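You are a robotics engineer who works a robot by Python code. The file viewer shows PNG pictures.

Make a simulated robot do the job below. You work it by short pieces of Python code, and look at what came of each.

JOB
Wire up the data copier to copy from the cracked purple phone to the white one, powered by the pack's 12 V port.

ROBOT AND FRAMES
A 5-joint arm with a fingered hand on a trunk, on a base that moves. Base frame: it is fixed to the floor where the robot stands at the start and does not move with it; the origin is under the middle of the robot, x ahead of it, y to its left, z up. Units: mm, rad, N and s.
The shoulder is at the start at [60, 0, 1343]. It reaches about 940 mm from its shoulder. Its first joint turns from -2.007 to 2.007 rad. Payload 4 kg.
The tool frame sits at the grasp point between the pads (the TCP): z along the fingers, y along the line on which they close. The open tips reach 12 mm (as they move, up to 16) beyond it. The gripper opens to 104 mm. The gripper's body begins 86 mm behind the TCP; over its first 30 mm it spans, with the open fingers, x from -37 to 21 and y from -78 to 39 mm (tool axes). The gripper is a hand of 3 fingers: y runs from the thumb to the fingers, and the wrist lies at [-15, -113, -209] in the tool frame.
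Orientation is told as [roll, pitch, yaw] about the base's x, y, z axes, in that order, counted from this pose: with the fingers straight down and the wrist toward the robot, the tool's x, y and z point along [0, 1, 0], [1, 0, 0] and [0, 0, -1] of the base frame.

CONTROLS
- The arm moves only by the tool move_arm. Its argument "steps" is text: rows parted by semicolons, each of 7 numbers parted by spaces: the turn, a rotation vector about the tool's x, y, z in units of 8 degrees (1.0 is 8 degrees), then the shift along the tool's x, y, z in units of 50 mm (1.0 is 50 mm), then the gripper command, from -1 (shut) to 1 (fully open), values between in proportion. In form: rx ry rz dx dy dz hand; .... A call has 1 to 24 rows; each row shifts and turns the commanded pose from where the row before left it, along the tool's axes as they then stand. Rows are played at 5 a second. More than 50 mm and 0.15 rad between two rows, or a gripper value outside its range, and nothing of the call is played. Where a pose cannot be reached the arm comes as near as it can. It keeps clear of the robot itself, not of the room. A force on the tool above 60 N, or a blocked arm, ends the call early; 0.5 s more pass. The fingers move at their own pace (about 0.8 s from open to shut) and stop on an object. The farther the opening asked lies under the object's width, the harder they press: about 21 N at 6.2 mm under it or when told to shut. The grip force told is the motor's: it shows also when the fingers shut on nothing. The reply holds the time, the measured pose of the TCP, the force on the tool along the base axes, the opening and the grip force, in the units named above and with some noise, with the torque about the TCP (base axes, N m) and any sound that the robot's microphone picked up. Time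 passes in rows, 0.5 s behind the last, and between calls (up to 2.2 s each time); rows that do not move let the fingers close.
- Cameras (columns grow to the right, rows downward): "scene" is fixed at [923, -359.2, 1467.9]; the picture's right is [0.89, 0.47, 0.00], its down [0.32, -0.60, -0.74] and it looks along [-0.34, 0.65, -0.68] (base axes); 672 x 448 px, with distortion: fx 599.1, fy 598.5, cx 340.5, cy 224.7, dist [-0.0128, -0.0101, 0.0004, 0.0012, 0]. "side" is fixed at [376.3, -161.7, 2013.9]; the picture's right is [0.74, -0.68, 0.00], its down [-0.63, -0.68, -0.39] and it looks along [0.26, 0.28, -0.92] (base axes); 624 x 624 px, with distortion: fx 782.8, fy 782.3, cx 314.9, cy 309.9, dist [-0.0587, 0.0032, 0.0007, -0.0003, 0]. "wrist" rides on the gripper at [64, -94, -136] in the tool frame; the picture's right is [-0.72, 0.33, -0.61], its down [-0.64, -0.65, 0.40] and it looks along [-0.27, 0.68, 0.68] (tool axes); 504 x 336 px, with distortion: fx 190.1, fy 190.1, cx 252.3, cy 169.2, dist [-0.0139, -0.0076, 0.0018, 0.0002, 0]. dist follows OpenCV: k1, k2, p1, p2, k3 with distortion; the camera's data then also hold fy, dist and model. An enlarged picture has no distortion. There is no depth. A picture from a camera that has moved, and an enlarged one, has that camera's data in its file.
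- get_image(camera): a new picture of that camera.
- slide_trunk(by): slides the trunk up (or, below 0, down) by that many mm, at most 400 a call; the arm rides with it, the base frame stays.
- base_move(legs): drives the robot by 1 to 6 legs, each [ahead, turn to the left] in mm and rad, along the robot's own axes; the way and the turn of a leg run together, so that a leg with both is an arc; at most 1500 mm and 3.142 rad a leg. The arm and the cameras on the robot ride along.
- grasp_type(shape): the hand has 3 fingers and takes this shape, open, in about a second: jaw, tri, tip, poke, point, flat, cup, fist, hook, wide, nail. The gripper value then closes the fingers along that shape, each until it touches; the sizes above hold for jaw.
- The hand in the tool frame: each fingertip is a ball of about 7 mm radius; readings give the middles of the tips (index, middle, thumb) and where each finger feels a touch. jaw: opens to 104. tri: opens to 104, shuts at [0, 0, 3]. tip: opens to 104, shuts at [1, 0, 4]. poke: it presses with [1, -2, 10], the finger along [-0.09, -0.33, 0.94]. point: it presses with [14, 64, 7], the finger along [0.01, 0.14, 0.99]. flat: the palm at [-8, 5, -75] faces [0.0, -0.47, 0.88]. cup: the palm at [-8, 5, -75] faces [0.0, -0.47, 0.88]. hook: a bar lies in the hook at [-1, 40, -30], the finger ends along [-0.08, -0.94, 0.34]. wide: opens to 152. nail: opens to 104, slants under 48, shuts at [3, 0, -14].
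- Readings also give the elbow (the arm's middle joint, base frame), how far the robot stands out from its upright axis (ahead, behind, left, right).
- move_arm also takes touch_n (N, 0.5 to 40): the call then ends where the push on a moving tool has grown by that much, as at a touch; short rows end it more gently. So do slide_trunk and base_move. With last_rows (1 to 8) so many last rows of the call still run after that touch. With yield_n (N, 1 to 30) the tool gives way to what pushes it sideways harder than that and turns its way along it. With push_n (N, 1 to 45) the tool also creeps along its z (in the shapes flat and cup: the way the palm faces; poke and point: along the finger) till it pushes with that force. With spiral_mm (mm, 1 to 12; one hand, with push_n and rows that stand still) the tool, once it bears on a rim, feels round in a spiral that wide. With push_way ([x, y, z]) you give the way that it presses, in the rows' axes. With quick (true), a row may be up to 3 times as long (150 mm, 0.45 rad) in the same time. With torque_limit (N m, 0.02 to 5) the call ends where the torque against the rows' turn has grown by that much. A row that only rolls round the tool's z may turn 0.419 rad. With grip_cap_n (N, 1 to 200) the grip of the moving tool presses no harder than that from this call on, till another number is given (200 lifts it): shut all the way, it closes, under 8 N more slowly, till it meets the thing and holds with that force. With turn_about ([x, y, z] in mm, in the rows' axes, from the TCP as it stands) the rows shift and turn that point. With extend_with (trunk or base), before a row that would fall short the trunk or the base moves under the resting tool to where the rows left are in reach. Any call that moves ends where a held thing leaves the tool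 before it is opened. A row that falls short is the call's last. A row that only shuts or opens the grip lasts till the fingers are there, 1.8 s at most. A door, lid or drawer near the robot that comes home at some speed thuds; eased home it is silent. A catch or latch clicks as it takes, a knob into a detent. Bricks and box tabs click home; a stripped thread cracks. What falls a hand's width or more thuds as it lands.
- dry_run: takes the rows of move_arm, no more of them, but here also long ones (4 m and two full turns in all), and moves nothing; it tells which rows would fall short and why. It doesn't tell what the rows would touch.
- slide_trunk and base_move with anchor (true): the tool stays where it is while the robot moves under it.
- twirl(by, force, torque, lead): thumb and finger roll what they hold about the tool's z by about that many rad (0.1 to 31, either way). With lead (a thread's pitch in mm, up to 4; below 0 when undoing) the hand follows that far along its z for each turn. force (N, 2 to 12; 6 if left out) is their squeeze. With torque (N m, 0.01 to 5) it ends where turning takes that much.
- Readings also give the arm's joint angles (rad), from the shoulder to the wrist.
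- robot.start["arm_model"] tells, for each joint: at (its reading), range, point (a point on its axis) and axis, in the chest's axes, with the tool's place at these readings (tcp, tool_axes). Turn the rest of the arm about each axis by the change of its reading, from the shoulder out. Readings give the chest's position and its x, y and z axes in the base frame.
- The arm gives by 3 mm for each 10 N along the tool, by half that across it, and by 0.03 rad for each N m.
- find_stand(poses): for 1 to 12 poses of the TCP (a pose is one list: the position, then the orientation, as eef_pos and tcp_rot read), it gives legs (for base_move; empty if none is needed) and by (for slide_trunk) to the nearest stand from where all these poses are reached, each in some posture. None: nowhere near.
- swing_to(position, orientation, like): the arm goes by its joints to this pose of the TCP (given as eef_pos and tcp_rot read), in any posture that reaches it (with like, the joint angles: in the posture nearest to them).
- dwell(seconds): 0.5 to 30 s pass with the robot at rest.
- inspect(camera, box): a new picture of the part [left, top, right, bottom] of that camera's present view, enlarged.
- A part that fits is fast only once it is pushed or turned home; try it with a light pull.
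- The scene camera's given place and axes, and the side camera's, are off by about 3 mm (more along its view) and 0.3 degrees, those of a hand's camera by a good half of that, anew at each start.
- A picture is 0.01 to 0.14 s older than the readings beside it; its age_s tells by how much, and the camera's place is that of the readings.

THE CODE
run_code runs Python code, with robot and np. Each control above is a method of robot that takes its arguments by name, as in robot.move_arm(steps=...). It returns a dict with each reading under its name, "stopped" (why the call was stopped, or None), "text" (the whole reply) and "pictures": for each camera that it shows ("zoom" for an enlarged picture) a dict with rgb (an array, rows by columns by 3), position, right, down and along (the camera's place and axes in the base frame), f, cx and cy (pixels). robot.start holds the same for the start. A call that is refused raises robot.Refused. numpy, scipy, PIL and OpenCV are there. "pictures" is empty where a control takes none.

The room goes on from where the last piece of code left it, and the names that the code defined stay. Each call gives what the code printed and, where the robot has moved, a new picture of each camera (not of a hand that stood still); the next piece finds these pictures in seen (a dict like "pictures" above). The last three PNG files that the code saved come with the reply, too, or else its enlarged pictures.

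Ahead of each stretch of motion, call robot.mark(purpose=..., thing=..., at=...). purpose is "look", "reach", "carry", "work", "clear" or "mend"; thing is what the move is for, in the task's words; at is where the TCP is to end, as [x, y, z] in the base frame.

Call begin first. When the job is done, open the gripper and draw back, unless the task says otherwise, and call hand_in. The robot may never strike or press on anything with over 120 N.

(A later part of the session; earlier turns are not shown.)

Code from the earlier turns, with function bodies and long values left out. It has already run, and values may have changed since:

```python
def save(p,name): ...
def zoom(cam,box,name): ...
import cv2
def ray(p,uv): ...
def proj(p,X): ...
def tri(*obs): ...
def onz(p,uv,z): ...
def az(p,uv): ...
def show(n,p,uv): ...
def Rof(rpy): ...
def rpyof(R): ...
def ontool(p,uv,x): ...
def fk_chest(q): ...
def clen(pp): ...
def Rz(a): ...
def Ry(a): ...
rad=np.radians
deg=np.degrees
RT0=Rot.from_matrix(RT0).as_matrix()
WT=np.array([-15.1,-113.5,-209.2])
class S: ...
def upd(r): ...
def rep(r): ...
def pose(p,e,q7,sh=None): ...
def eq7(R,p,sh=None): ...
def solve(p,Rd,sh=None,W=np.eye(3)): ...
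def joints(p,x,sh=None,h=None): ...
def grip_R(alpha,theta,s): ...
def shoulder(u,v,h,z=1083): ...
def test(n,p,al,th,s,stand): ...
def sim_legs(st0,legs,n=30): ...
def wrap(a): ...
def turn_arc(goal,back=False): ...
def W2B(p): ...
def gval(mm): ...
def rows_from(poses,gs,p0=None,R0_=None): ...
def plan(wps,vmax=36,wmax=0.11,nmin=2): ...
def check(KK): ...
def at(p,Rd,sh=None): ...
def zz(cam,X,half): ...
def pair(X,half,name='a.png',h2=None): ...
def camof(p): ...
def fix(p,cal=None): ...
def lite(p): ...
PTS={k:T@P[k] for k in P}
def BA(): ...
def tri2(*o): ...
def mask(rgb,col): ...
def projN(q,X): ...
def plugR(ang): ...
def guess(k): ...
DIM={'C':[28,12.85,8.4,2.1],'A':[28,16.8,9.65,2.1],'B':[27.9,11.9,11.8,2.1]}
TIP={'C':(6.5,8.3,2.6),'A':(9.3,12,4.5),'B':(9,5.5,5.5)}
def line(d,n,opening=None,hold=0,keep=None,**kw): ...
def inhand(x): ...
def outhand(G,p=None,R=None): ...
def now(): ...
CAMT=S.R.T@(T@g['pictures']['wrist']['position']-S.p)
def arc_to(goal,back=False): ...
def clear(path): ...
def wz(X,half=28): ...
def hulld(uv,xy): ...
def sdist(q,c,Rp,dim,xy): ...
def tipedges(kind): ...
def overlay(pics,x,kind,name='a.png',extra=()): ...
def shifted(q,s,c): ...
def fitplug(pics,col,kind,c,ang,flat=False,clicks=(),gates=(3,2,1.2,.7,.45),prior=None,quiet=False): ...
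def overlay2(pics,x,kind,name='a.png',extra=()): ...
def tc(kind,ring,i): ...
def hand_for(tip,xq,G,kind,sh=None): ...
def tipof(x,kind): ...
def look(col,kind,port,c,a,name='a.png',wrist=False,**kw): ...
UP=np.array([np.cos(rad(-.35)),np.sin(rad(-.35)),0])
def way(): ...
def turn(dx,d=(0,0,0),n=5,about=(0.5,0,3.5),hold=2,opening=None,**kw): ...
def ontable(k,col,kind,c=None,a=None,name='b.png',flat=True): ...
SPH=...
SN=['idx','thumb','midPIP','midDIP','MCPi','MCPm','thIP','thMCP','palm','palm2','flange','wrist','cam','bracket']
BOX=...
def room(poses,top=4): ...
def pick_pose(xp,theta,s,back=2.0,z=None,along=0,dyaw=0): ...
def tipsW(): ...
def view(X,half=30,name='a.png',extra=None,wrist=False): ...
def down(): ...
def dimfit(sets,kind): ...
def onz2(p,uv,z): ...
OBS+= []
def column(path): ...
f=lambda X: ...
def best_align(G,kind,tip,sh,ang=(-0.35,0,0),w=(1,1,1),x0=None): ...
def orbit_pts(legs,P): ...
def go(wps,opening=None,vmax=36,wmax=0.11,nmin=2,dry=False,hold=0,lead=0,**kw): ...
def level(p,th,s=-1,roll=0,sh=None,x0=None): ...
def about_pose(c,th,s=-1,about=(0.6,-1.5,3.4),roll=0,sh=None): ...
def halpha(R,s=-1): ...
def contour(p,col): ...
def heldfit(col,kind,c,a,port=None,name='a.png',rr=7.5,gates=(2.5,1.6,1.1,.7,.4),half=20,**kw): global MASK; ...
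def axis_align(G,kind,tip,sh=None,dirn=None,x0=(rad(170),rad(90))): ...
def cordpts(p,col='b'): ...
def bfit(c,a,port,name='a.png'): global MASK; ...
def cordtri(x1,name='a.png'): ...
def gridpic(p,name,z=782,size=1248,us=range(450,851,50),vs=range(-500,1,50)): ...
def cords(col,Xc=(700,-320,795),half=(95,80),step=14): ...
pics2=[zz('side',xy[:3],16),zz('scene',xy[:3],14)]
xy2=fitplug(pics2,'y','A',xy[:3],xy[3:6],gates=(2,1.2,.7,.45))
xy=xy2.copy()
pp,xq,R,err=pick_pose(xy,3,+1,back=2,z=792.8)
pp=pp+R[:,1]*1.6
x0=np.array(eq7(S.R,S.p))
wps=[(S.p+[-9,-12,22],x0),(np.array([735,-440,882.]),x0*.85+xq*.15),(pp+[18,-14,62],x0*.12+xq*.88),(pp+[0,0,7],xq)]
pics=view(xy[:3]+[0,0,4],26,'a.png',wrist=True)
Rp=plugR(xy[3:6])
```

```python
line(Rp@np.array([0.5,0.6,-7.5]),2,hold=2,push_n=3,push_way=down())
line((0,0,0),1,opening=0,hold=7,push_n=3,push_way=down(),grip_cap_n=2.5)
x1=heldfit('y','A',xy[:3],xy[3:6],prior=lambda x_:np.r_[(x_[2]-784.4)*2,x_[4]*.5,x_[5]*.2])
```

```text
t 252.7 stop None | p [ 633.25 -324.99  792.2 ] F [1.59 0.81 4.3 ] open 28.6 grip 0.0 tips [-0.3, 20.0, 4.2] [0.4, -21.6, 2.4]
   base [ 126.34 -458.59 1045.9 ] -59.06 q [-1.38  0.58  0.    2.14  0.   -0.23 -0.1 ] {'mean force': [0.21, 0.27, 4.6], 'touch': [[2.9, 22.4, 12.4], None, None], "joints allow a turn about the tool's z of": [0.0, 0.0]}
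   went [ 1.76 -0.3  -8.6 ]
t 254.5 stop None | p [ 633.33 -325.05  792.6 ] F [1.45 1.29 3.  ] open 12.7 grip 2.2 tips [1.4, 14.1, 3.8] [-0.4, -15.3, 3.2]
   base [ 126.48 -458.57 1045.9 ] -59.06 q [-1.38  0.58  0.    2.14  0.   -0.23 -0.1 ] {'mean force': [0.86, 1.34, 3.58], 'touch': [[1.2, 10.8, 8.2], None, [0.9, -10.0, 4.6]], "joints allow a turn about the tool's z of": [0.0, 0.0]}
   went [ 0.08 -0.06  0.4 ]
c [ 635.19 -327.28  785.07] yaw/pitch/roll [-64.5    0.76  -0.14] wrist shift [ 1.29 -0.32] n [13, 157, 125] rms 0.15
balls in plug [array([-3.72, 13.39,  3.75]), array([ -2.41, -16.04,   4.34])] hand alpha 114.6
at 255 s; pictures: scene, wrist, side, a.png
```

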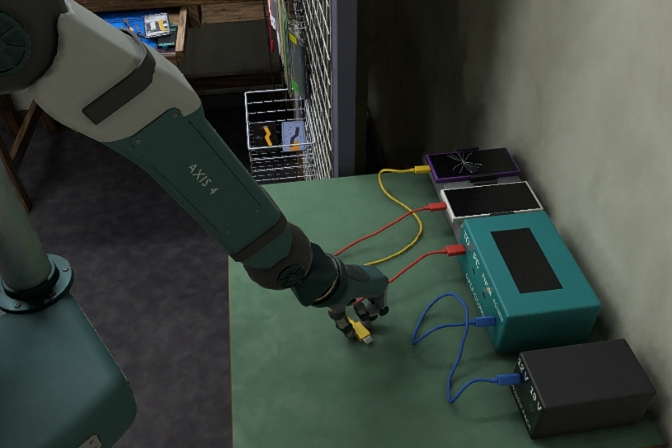

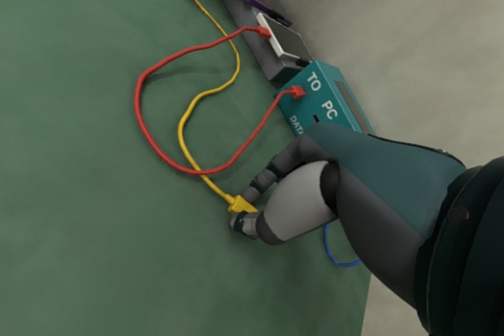

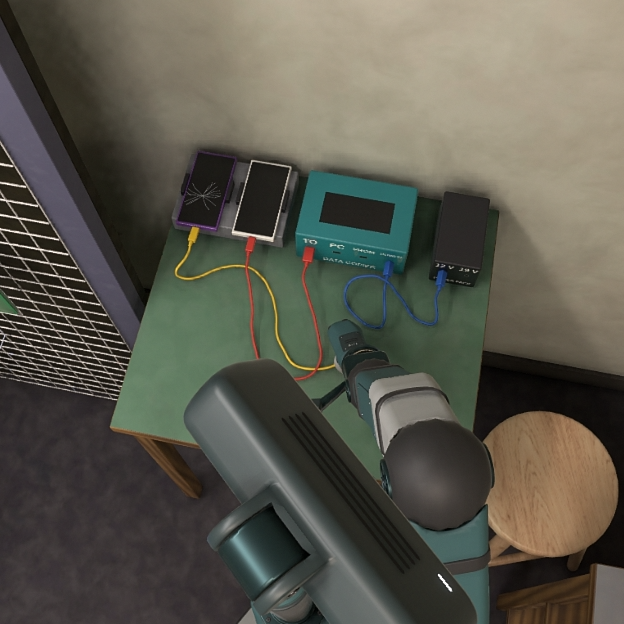

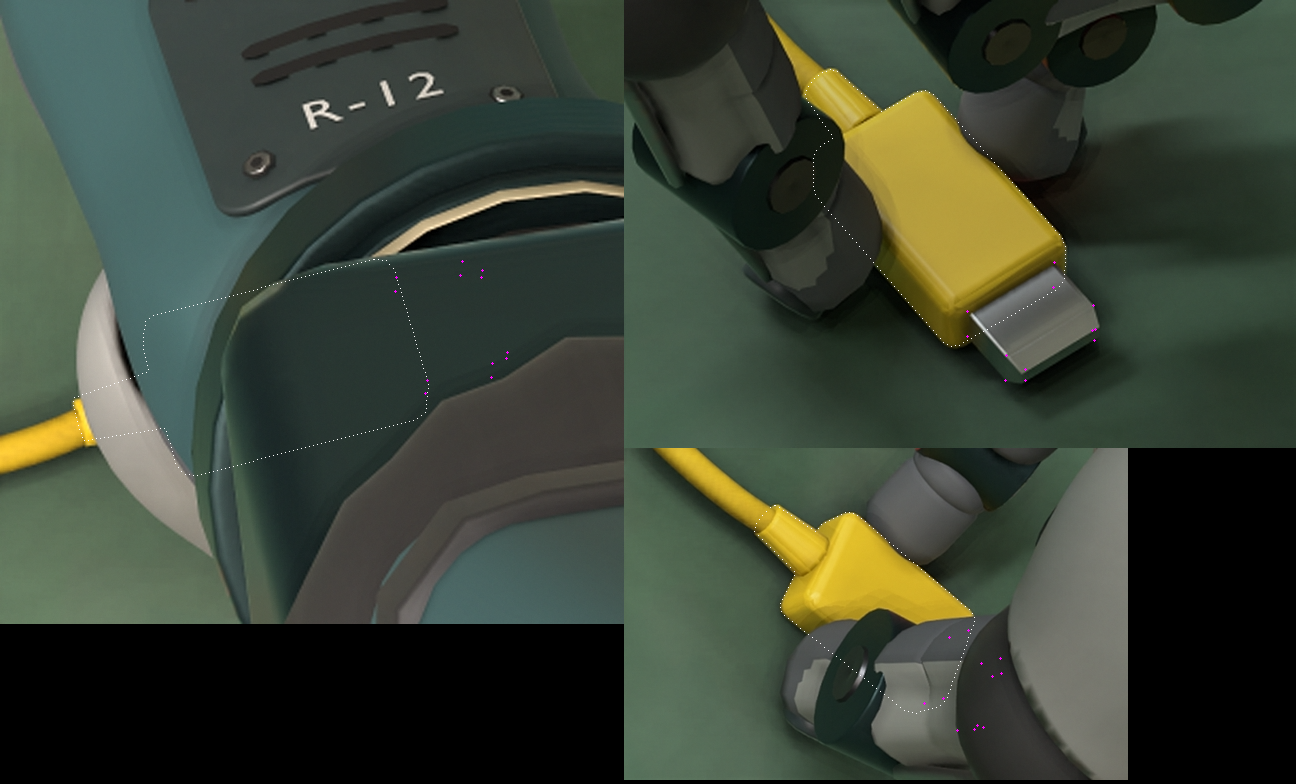

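```python
G=inhand(x1)
def hand_c(c,xq,G):
    p=np.array(c,float)
    for _ in range(4): R=pose(p,*xq)[0];p=np.array(c,float)-R@G[0]
    return p,R
wps=[]
for c_,e_,q_ in [((637,-330,792.5),151,-9),((647,-340,796),167,-36),((663,-344,796),175,-70),((683,-336,794.5),177,-104)]:
    xq=np.array([rad(e_),rad(q_)]);p,R=hand_c(c_,xq,G);wps.append((p,xq))
    cc,aa=outhand(G,p,R);print(p.round(1),np.round(aa,1),'balls z',[(p+R@t)[2].round(1) for t in S.tips[[0,2]]],'boot z',(cc-plugR(aa)[:,0]*25)[2].round(1),'PIP',(p+R@[3,35,-35]).round())
KK=go(wps,dry=True,wmax=.13)
```

```text
[ 636.  -327.2  800. ] [-61.7   1.6  -8.5] balls z [np.float64(794.1), np.float64(799.1)] boot z 791.8 PIP [ 669. -304.  829.]
[ 645.8 -335.9  802.8] [-34.5   4.8 -26.5] balls z [np.float64(793.1), np.float64(806.8)] boot z 793.9 PIP [ 668. -294.  818.]
[ 660.  -340.3  802.5] [  0.8   2.  -35.4] balls z [np.float64(791.2), np.float64(808.7)] boot z 795.1 PIP [ 655. -292.  811.]
[ 678.4 -334.3  800.9] [ 35.7   0.2 -37.9] balls z [np.float64(789.2), np.float64(807.8)] boot z 794.4 PIP [ 646. -297.  807.]
rows 17 qmin [-1.43  0.57  1.58 -0.13 -1.82] qmax [-1.38  0.78  2.1   0.73 -0.12] Dmax 542 ok
17 every row is in reach
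fingertips at the last pose, as now bent (base frame): [[735.0, 135.0, 788.0], [719.0, 147.0, 843.0], [757.0, 129.0, 807.0]]
   room [(-2.1, ('idx', 'table')), (11.1, ('thumb', 'table')), (17.0, ('midPIP', 'table')), (30.5, ('thIP', 'table'))]
at 255 s; pictures: scene, wrist, side
```

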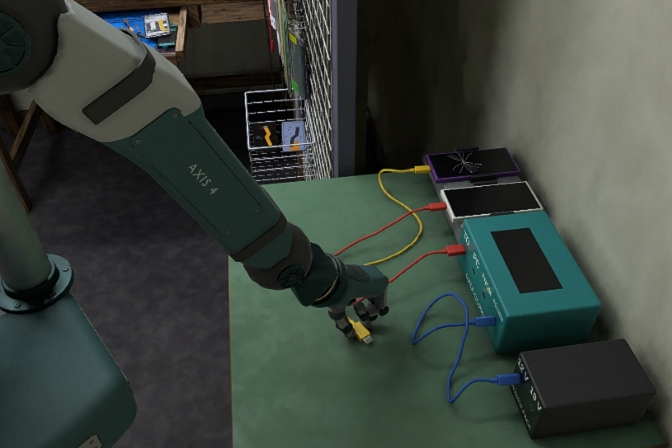

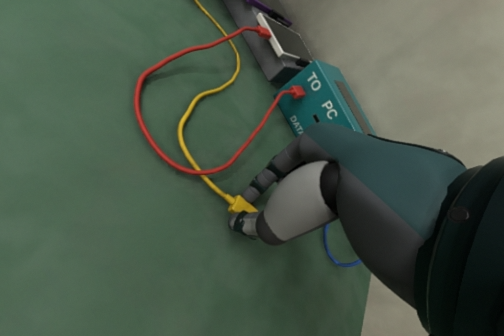

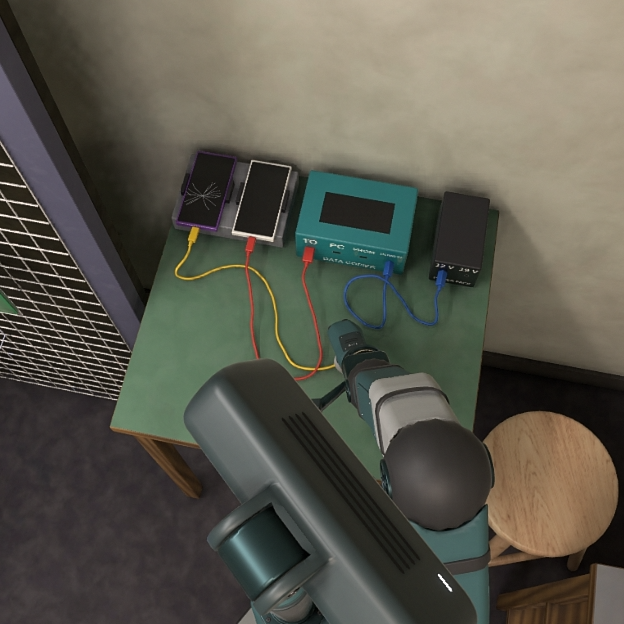

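```python
import inspect as _i
print({k:(np.round(v,1) if isinstance(v,np.ndarray) else v) for k,v in vars(S).items() if k in 'p R sh c h tips g'.split()})
print(x1,G,DIM,TIP)
pair([715,-325,795],130,'a.png')
view([640,-327,787],35,'b.png',wrist=True)
```

```text
{'p': array([ 633.3, -325.1,  792.6]), 'R': array([[-0.4,  0.9,  0. ],
       [ 0.9,  0.4, -0.1],
       [-0.1,  0. , -1. ]]), 'c': array([ 126.5, -458.6, 1045.9]), 'h': np.float64(-1.0308525948575085), 'sh': array([ 157.3, -510. , 1045.9]), 'tips': array([[  1.4,  14.1,   3.8],
       [ -7.9,  -4. , -51.1],
       [ -0.4, -15.3,   3.2]]), 'g': -1.0}
[ 635.19 -327.28  785.07  -64.5     0.76   -0.14   27.9    16.9     8.9     1.75] (array([-2.35,  0.76,  7.68]), array([[-1.  ,  0.02, -0.05],
       [ 0.02,  1.  ,  0.  ],
       [ 0.05,  0.  , -1.  ]])) {'C': [28, 12.85, 8.6, 1.9], 'A': [27.9, 16.9, 8.9, 1.75], 'B': [27.9, 11.9, 11.8, 2.1]} {'C': (6.5, 8.3, 2.6), 'A': (9.3, 12, 4.5), 'B': (9, 5.5, 5.5)}
at 255 s; pictures: a.png, b.png
```

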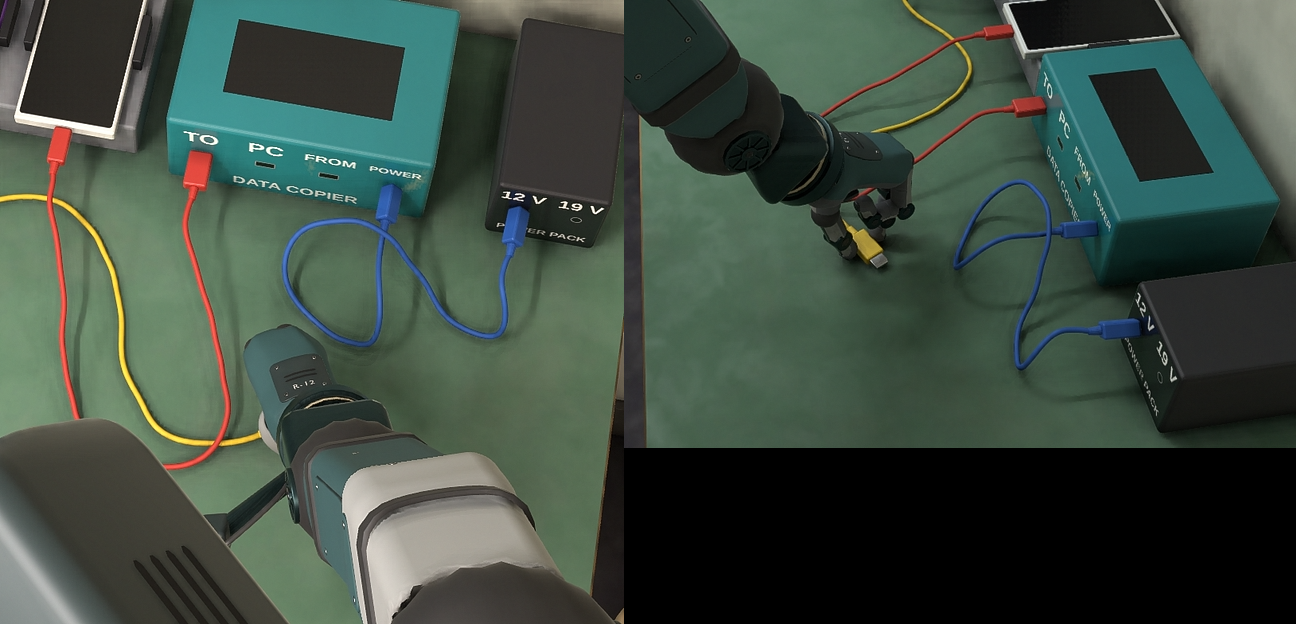

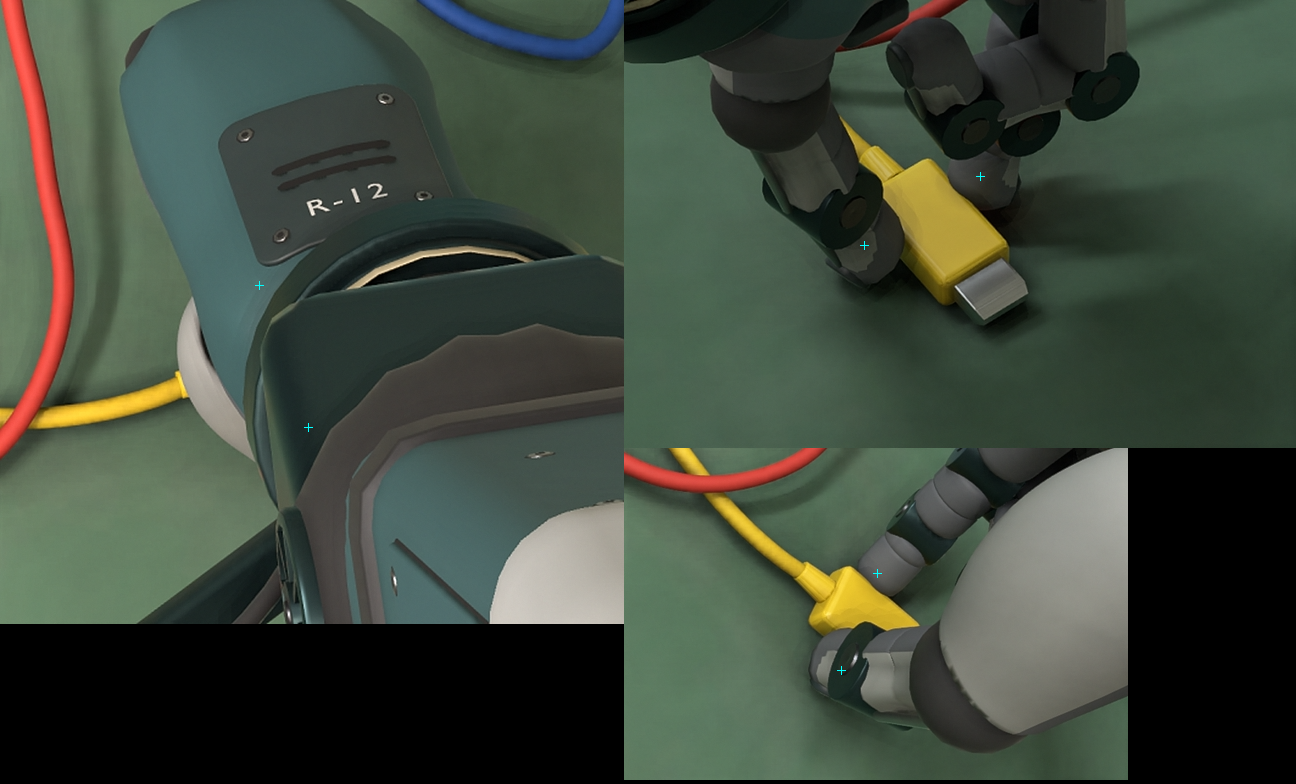

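```python
wps[-1]=(wps[-1][0]+[0,0,0.8],wps[-1][1])
go(wps,wmax=.13,dry=True)
robot.mark(purpose='carry',thing='yellow wide plug (turn it toward the copier)',at=W2B(wps[-1][0]))
r=go(wps,wmax=.13)
print(outhand(G))
view(outhand(G)[0],40,'b.png',wrist=True)
pair([715,-325,795],130,'a.png')
```

```text
rows 17 qmin [-1.43  0.57  1.58 -0.13 -1.82] qmax [-1.38  0.78  2.1   0.73 -0.12] Dmax 542 ok
17 every row is in reach
fingertips at the last pose, as now bent (base frame): [[735.0, 135.0, 789.0], [719.0, 147.0, 844.0], [757.0, 129.0, 808.0]]
   room [(-1.3, ('idx', 'table')), (11.1, ('thumb', 'table')), (17.8, ('midPIP', 'table')), (30.5, ('thIP', 'table'))]
rows 17 qmin [-1.43  0.57  1.58 -0.13 -1.82] qmax [-1.38  0.78  2.1   0.73 -0.12] Dmax 542 ok
t 258.1 stop stopped in row 16: the held thing left the tool; the commanded pose is now the measured one | p [ 671.15 -336.76  800.4 ] F [-0.05  0.78  0.1 ] open 0.0 grip 0.6 tips [1.0, 6.4, 5.0] [-0.3, -8.7, 3.1]
   base [ 126.68 -458.46 1045.9 ] -59.06 q [-1.42  0.78  0.    1.57  0.    0.73 -1.58] {"joints allow a turn about the tool's z of": [0.175, -0.175], 'stopped in row 16': 'the held thing left the tool; the commanded pose is now the measured one'}
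   miss [-7.25 -2.46 -1.31] [  0.58   0.31 -13.43]
(array([ 675.2 , -339.41,  793.94]), [np.float64(22.25622867229895), np.float64(0.24006013220937936), np.float64(-37.20691705453988)])
at 258 s; pictures: scene, wrist, side, b.png, a.png
```

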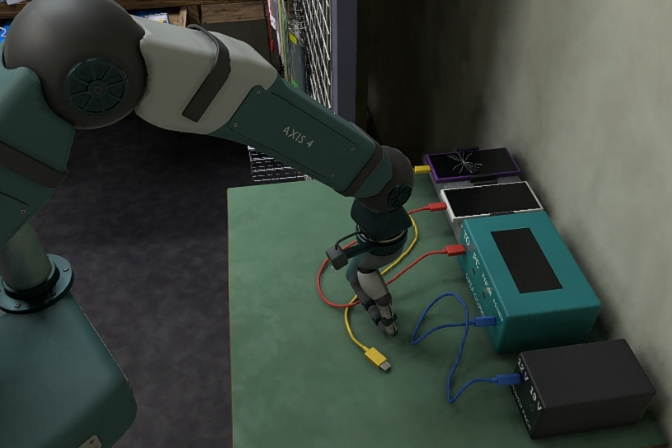

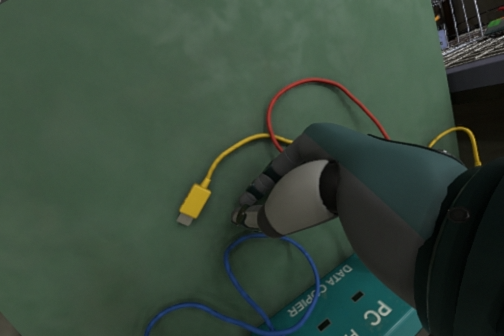

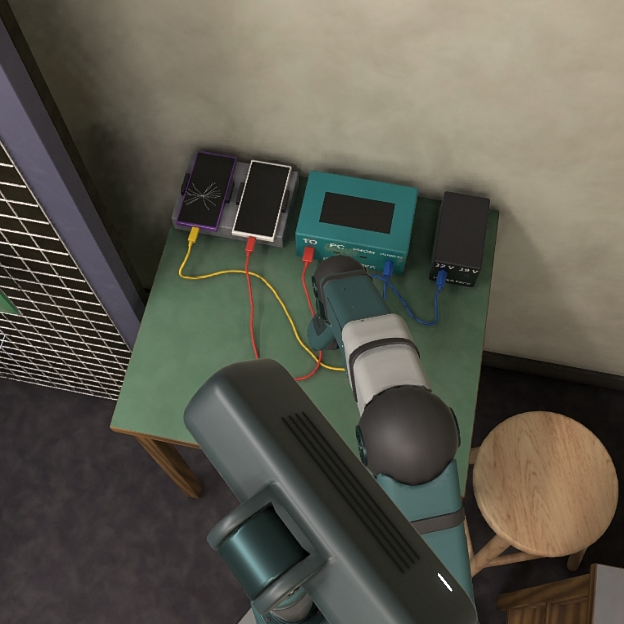

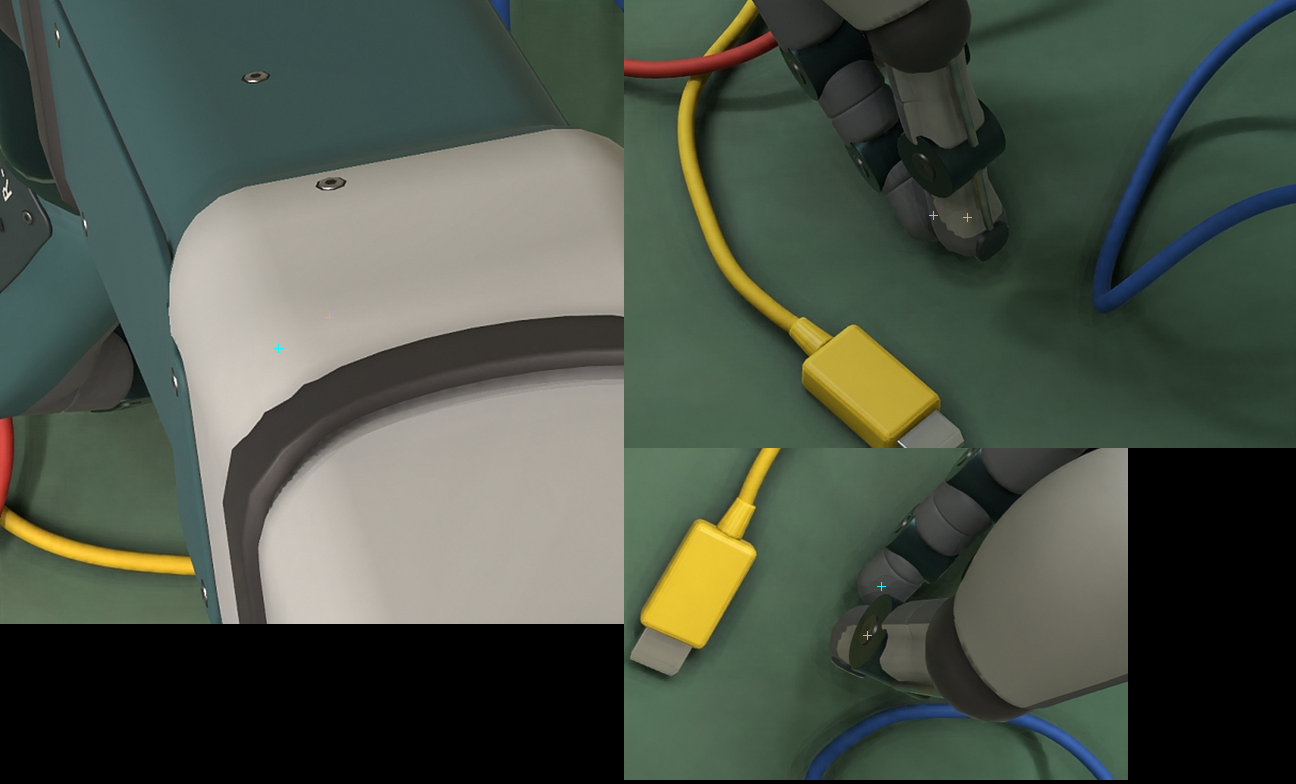

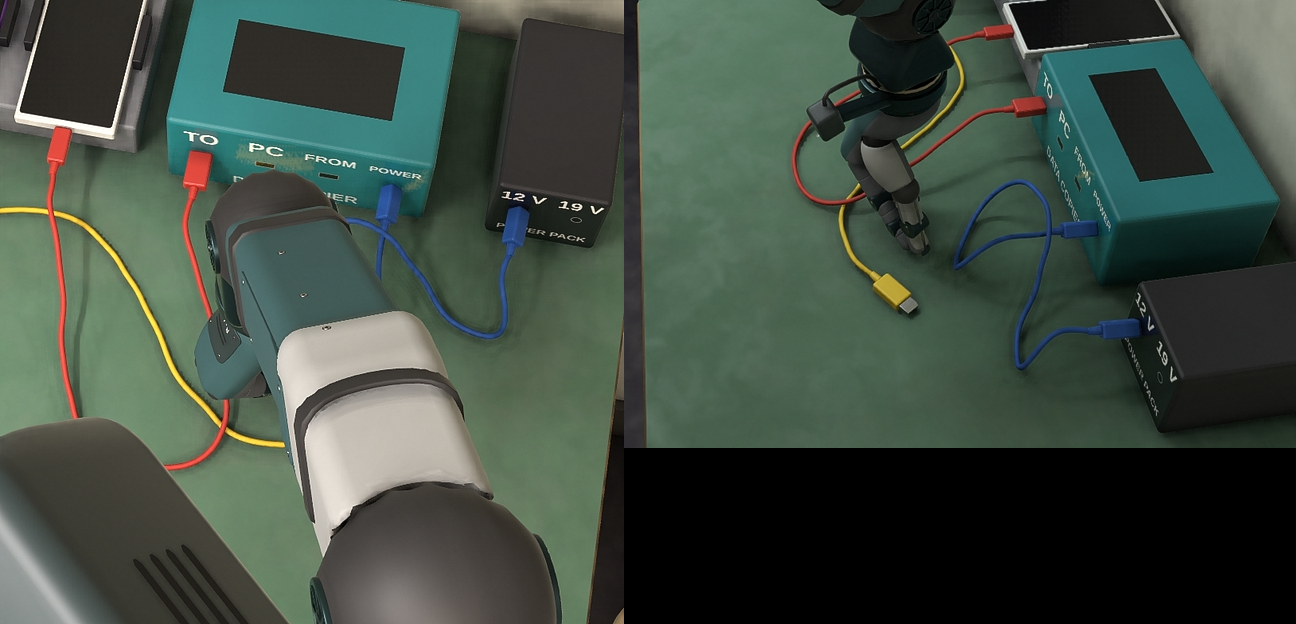

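```python
sc=zz('scene',[660,-350,785],60)
print(RT0,WT,CAMT)
print(OBS,BOX)
```

```text
[[ 0.  -0.8  0.6]
 [ 1.   0.   0. ]
 [ 0.   0.6  0.8]] [ -15.1 -113.5 -209.2] [  63.19  -94.49 -135.58]
[((470, 28), 0), ((470, -3), 0), ((467, -507), 0), ((467, -537), 0), ((375, -661), 14), ((651, 48), 0), ((-400, -776), 0), ((-380, -776), 0), ((-360, -776), 0), ((-340, -776), 0), ((-320, -776), 0), ((-300, -776), 0), ((-280, -776), 0), ((-260, -776), 0), ((-240, -776), 0), ((-220, -776), 0), ((-200, -776), 0), ((-180, -776), 0), ((-160, -776), 0), ((-140, -776), 0), ((-120, -776), 0), ((-100, -776), 0), ((-80, -776), 0), ((-60, -776), 0), ((-40, -776), 0), ((-20, -776), 0), ((0, -776), 0), ((20, -776), 0), ((40, -776), 0), ((60, -776), 0), ((80, -776), 0), ((100, -776), 0), ((120, -776), 0), ((140, -776), 0), ((160, -776), 0), ((180, -776), 0), ((200, -776), 0), ((220, -776), 0), ((240, -776), 0), ((260, -776), 0), ((280, -776), 0), ((300, -776), 0), ((320, -776), 0), ((340, -776), 0), ((360, -776), 0), ((380, -776), 0)] {'table': ((450, -546, 700), (973, 28, 780)), 'phones': ((812, -185, 780), (960, 27, 835)), 'copier': ((810.5, -391, 780), (945, -207, 868)), 'pack': ((810, -520, 780), (950, -439, 868)), 'post': ((650, 47, 0), (697, 101, 2000)), 'grid': ((570, 140, 0), (697, 1200, 2000)), 'wall': ((975, -2000, 0), (1100, 2000, 3000))}
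at 258 s; pictures: 766_zoom.png
```

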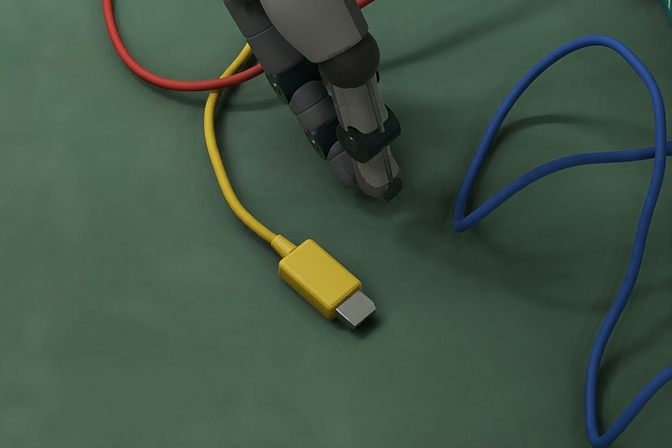

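```python
c0=onz2(sc,np.array([320,275.]),787);print(c0, onz2(sc,np.array([360,310.]),785), onz2(sc,np.array([280,242.]),785))
for uv in [(240,210),(215,165),(208,110),(225,75),(248,45)]: print(onz2(sc,np.array(uv,float),782))
pics=[zz('scene',c0,24),wz(c0,30)]
x2=fitplug(pics,'y','A',[c0[0],c0[1],785],[-62,0,0],flat=True,prior=lambda x:np.array([(x[2]-784.9)*5]));overlay2(pics,x2,'A','a.png')
pair([700,-200,795],190,'b.png')
```

```text
[ 648.07 -373.68  787.  ] [ 659.66 -389.21  785.  ] [ 636.7  -355.83  785.  ]
[ 625.01 -337.16  782.  ]
[ 619.14 -314.99  782.  ]
[ 620.76 -288.19  782.  ]
[ 630.22 -271.79  782.  ]
[ 641.9  -257.87  782.  ]
c [ 647.87 -373.68  784.89] yaw/pitch/roll [-56.43   0.     0.  ] wrist shift [-0.38  0.56] n [229, 272] rms 0.13
at 258 s; pictures: a.png, b.png
```

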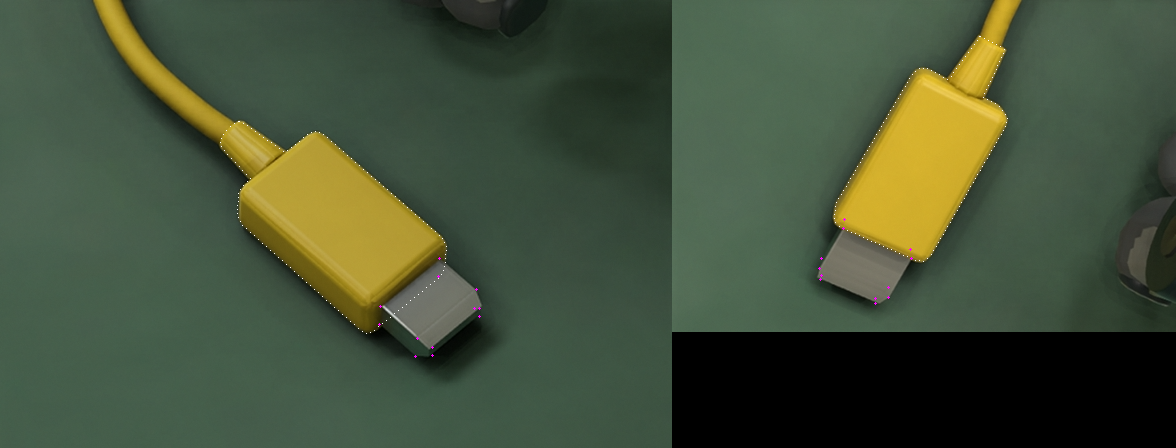

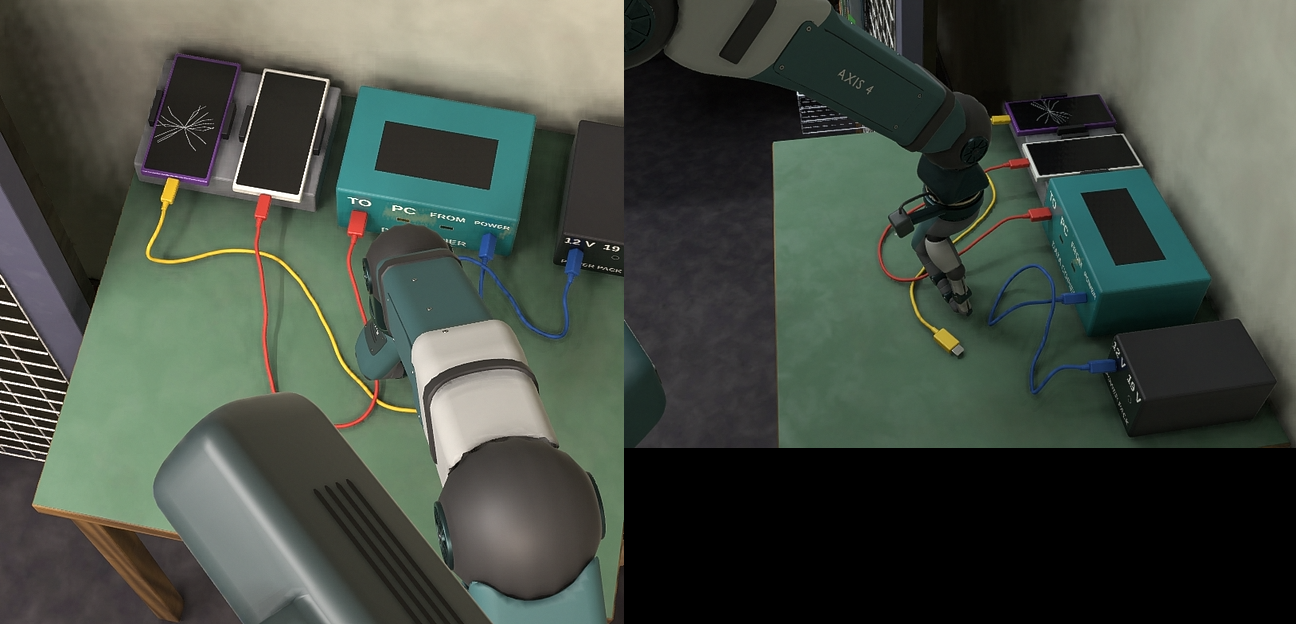

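```python
print(SN,SPH)
for goal in [(235,330),(250,320),(270,310),(270,340),(290,320)]:
    leg=arc_to(goal,back=True);path,orb=orbit_pts([leg],S.p);u,v,h_=path[-1];sh=np.array([u+60*np.cos(h_),v+60*np.sin(h_),S.sh[2]])
    out=[]
    for c,th in [((640,-358,789.5),50),((685,-338,789.5),50),((795,-322.5,826),50)]:
        p,xq,R=about_pose(c,th,-1,sh=sh);w=p+R@WT
        out.append((halpha(R).round(1),np.linalg.norm(w-sh).round(),xq.round(2),deg(wrap(pose(p,*xq,sh)[1]-h_)).round()))
    print(goal,np.round(leg,2),deg(h_).round(),clear(path),column(path),'orbit end',orb[-1].round(),out)
```

```text
['idx', 'thumb', 'midPIP', 'midDIP', 'MCPi', 'MCPm', 'thIP', 'thMCP', 'palm', 'palm2', 'flange', 'wrist', 'cam', 'bracket'] [((0, 19, 3), 9), ((0, -19, 3), 9), ((-14, 31, -32), 11), ((-11, 0, -30), 10), ((12, 34, -83), 10), ((-12, 34, -83), 10), ((0, -30, -18), 12), ((0, -38, -55), 13), ((-3, 0, -105), 25), ((-8, -35, -120), 30), ((-15, -65, -145), 43), ((-15, -113, -209), 52), ((67, -102, -144), 15), ((35, -90, -150), 8)]
(235, 330) [-859.98   -1.35] -137.0 (16, (375, -661), (127, -458)) 38 orbit end [ 472. -175.] [(np.float64(-13.7), np.float64(599.0), array([2.11, 1.1 ]), np.float64(78.0)), (np.float64(-10.2), np.float64(609.0), array([2.11, 1.1 ]), np.float64(82.0)), (np.float64(-3.6), np.float64(663.0), array([2.11, 1.1 ]), np.float64(88.0))]
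(250, 320) [-855.81   -1.39] -139.0 (16, (375, -661), (127, -458)) 49 orbit end [ 466. -195.] [(np.float64(-14.3), np.float64(585.0), array([2.11, 1.1 ]), np.float64(80.0)), (np.float64(-10.7), np.float64(595.0), array([2.11, 1.1 ]), np.float64(84.0)), (np.float64(-3.9), np.float64(648.0), array([2.11, 1.1 ]), np.float64(91.0))]
(270, 310) [-854.5    -1.45] -142.0 (16, (375, -661), (127, -458)) 70 orbit end [ 457. -216.] [(np.float64(-15.1), np.float64(569.0), array([2.11, 1.1 ]), np.float64(82.0)), (np.float64(-11.5), np.float64(579.0), array([2.11, 1.1 ]), np.float64(86.0)), (np.float64(-4.5), np.float64(630.0), array([2.11, 1.1 ]), np.float64(93.0))]
(270, 340) [-885.26   -1.44] -141.0 (16, (375, -661), (127, -458)) 37 orbit end [ 464. -183.] [(np.float64(-16.3), np.float64(593.0), array([2.11, 1.1 ]), np.float64(80.0)), (np.float64(-12.7), np.float64(601.0), array([2.11, 1.1 ]), np.float64(84.0)), (np.float64(-5.8), np.float64(651.0), array([2.11, 1.1 ]), np.float64(91.0))]
(290, 320) [-874.45   -1.49] -145.0 (16, (375, -661), (127, -458)) 70 orbit end [ 453. -213.] [(np.float64(-16.8), np.float64(569.0), array([2.11, 1.1 ]), np.float64(83.0)), (np.float64(-13.1), np.float64(578.0), array([2.11, 1.1 ]), np.float64(87.0)), (np.float64(-6.0), np.float64(627.0), array([2.11, 1.1 ]), np.float64(94.0))]
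at 258 s; pictures: none, as the robot has not moved
```

```python
w1=[(np.array([668.,-338,832]),np.array([3.0,-1.3])),(np.array([662.,-338,866]),np.array([2.72,-0.45]))]
go(w1,opening=44,wmax=.13,dry=True)
robot.mark(purpose='mend',thing='yellow wide plug (go to the left stand to pick it up again)',at=W2B(w1[-1][0]))
r=go(w1,opening=44,wmax=.13)
leg=arc_to((262,312),back=True);leg=[leg[0]/1.01,leg[1]/1.01];path,orb=orbit_pts([leg],S.p);print(leg,path[-1],clear(path),column(path),orb[::6].round())
robot.mark(purpose='reach',thing='yellow wide plug',at=W2B([*orb[-1],S.p[2]]))
r=robot.base_move(legs=[leg]);rep(r);print(r['text'][:400])
```

```text
rows 12 qmin [-1.42  0.51  1.58  0.35 -1.54] qmax [-1.36  0.77  1.86  0.73 -0.45] Dmax 541 ok
12 every row is in reach
fingertips at the last pose, as now bent (base frame): [[735.0, 125.0, 860.0], [735.0, 127.0, 914.0], [732.0, 110.0, 866.0]]
   room [(16.2, ('idx', 'table')), (36.6, ('midPIP', 'table')), (38.6, ('thumb', 'table')), (53.9, ('midDIP', 'table'))]
rows 12 qmin [-1.42  0.51  1.58  0.35 -1.54] qmax [-1.36  0.77  1.86  0.73 -0.45] Dmax 541 ok
t 261.0 stop None | p [ 663.33 -338.95  866.9 ] F [-0.11 -0.66  0.1 ] open 42.5 grip 0.0 tips [0.9, 29.1, 4.8] [0.4, -30.8, 2.8]
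   base [ 126.68 -458.46 1045.9 ] -59.06 q [-1.36  0.51  0.    1.87  0.    0.35 -0.45] {"joints allow a turn about the tool's z of": [0.0, 0.0]}
   miss [ 1.33 -0.95  0.9 ] [-0.01 -0.06  0.24]
[-844.4157679658533, -1.4134783372226893] [255.5  306.69  -2.44] (16, (375, -661), (127, -458)) 66 [[ 663. -339.]
 [ 610. -338.]
 [ 559. -323.]
 [ 514. -294.]
 [ 480. -253.]
 [ 458. -205.]]
t 265.9 stop None | p [ 459.86 -201.74  866.5 ] F [ 0.12  0.16 -0.7 ] open 42.5 grip 0.0 tips [0.9, 29.1, 4.8] [0.4, -30.8, 2.8]
   base [ 246.44  302.86 1048.2 ] -138.76 q [-1.36  0.51  0.    1.86  0.    0.35 -0.45] {'cut short': 'leg 1'}
time: 265.9
eef_pos: [489.9, 110.3, 866.5]
tcp_rot: [-0.188, 0.257, -0.055]
contact_force: [0.0, 0.2, -0.7]
torque: [0.0, 0.0, 0.01]
opening: 42.5
grip_force: 0.0
shape: tip
fingertips: [[0.9, 29.1, 4.8], [-8.5, -4.2, -47.1], [0.4, -30.8, 2.8]]
joint angles: [-1.363, 0.508, 0.0, 1.864, 0.0, 0.347, -0.452]
elbow: [186.9, 252.2, 1324.2]
trunk travel left (down, up): [-560.0, 430.0]
robot x, y, headi
at 266 s; pictures: scene, wrist, side
```

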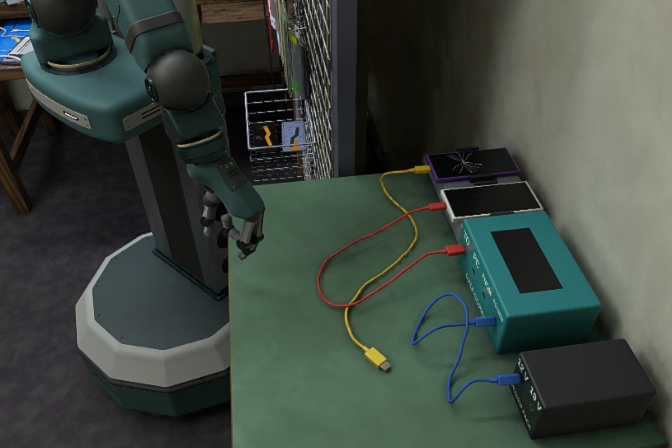

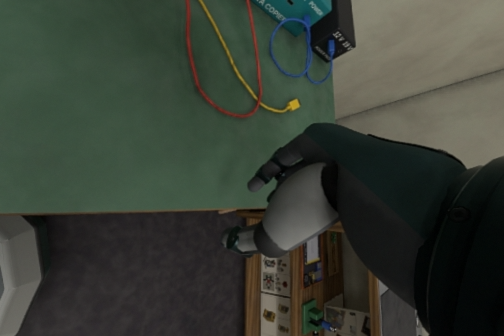

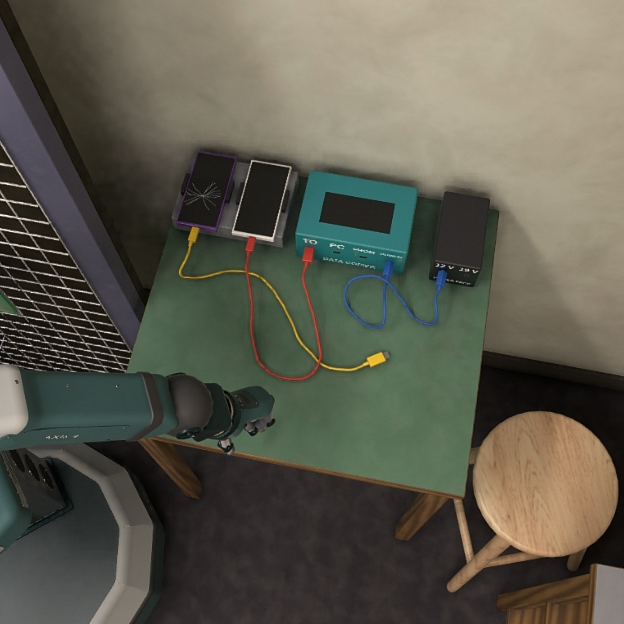

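```python
print(r['text'][400:])
x3=ontable('yA','y','A',x2[:3],x2[3:6],'b.png')
cy=cords('y',Xc=(690,-200,790),half=(150,130),step=16)
PY=np.array([min(c,key=lambda q:q[2]) for c in cy if len(c)]);PY=PY[np.argsort(PY[:,1])];print(PY.round(1))
cb=cords('b');PB=np.array([q for c in cb for q in c]);print(PB[np.argsort(PB[:,0])].round(1))
pair([700,-310,795],110,'a.png')
```

```text
ng: [20.0, 393.9, -1.789]
stands out: [286.0, 286.0, 585.0, 326.0]
chest position: [18.8, 390.0, 1048.2]
chest axes: [[-0.2145, -0.9767, 0.0], [0.9767, -0.2145, -0.0002], [0.0002, -0.0001, 1.0]]
cut short: leg 1
c [ 647.47 -373.83  785.44] yaw/pitch/roll [-56.38   0.     0.  ] wrist shift [0. 0.] n [328, 218] rms 0.14
[[ 647.  -377.7  797. ]
 [ 646.2 -364.   787. ]
 [ 635.2 -356.   786.8]
 [ 626.8 -345.2  787.8]
 [ 618.7 -327.   793.8]
 [ 618.5 -314.2  789.5]
 [ 618.8 -301.2  786.5]
 [ 621.6 -288.5  786.2]
 [ 628.3 -276.6  787.5]
 [ 637.6 -265.8  785. ]
 [ 646.  -255.1  785. ]
 [ 654.6 -244.3  784.8]
 [ 665.4 -235.5  784.2]
 [ 677.5 -228.1  784. ]
 [ 689.6 -220.6  783.8]
 [ 701.7 -211.3  783.2]
 [ 713.8 -202.9  783.2]
 [ 724.5 -193.1  783.8]
 [ 735.4 -183.1  784.2]
 [ 745.6 -172.4  784. ]
 [ 754.5 -160.2  784. ]
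 [ 760.9 -147.7  785.2]
 [ 761.7 -134.9  790.2]
 [ 759.3 -122.2  796. ]
 [ 761.1 -107.4  788.5]
 [ 758.2  -93.5  789. ]
 [ 755.4  -78.8  783. ]
 [ 746.8  -65.6  785.8]
 [ 739.6  -51.1  787. ]
 [ 729.8  -33.8  798.5]
 [ 806.2  -28.7  826.8]
 [ 761.9  -27.9  825.8]
 [ 791.9  -27.1  826. ]
 [ 776.8  -26.6  825.5]
 [ 748.2  -25.3  824. ]
 [ 727.3  -22.1  806.8]
 [ 735.7  -21.1  819.5]]
[[ 697.3 -373.9  822. ]
 [ 698.7 -369.6  802.8]
 [ 699.1 -374.4  836.5]
 [ 701.9 -374.1  810.8]
 [ 702.2 -374.1  847.2]
 [ 702.5 -360.1  790.2]
 [ 705.2 -351.5  786.5]
 [ 707.3 -374.8  817. ]
 [ 708.4 -344.4  783.8]
 [ 712.4 -374.5  823.2]
 [ 712.4 -337.4  783.2]
 [ 716.5 -330.9  782.8]
 [ 718.2 -373.7  827.5]
 [ 718.5 -458.   843. ]
 [ 719.6 -459.1  821. ]
 [ 720.7 -324.9  783.5]
 [ 724.1 -452.5  794.8]
 [ 724.7 -372.   829.8]
 [ 725.2 -318.8  785. ]
 [ 727.8 -445.9  785.5]
 [ 729.6 -438.5  784.5]
 [ 729.8 -313.1  786.5]
 [ 731.7 -370.3  830.8]
 [ 732.2 -431.4  784.5]
 [ 732.5 -460.9  811. ]
 [ 735.2 -424.6  785.2]
 [ 735.6 -307.7  790.8]
 [ 737.2 -459.1  819. ]
 [ 738.7 -418.5  787.8]
 [ 739.6 -368.6  830. ]
 [ 741.8 -304.3  796.2]
 [ 742.6 -456.7  823.5]
 [ 743.  -413.3  791.5]
 [ 747.6 -302.6  801.8]
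 [ 747.8 -368.   829. ]
 [ 747.9 -408.4  796.5]
 [ 748.8 -454.5  826.2]
 [ 752.4 -403.1  800.8]
 [ 753.1 -302.4  807.5]
 [ 754.9 -380.3  844.5]
 [ 756.  -397.8  806. ]
 [ 756.4 -367.3  827.2]
 [ 756.6 -453.4  827.2]
 [ 758.9 -304.3  814.2]
 [ 759.2 -391.6  811.5]
 [ 762.2 -386.   816.2]
 [ 763.5 -307.9  820.8]
 [ 764.  -375.   837.2]
 [ 764.8 -367.1  826.2]
 [ 765.1 -453.9  826.2]
 [ 765.7 -380.8  821.5]
 [ 767.4 -312.8  825.5]
 [ 768.9 -375.2  827. ]
 [ 769.8 -368.5  781. ]
 [ 771.  -318.8  827.5]
 [ 771.2 -367.8  830. ]
 [ 771.6 -367.6  794.5]
 [ 772.6 -356.1  838. ]
 [ 773.  -367.3  809. ]
 [ 773.2 -456.1  825.5]
 [ 773.4 -348.7  839.2]
 [ 774.  -325.6  827.8]
 [ 775.  -341.6  834.2]
 [ 778.  -333.9  825. ]
 [ 780.1 -325.3  815. ]
 [ 782.  -367.6  825.5]
 [ 782.2 -457.2  823.8]
 [ 784.9 -356.2  812.5]
 [ 787.8 -324.9  798.8]
 [ 792.3 -317.5  782.8]
 [ 792.6 -348.5  799.5]
 [ 794.4 -457.9  826.2]
 [ 796.1 -367.4  826.2]
 [ 796.6 -341.1  789.5]
 [ 798.2 -333.2  783. ]
 [ 802.3 -458.8  827. ]
 [ 804.2 -367.7  826.5]]
at 266 s; pictures: b.png, a.png
```

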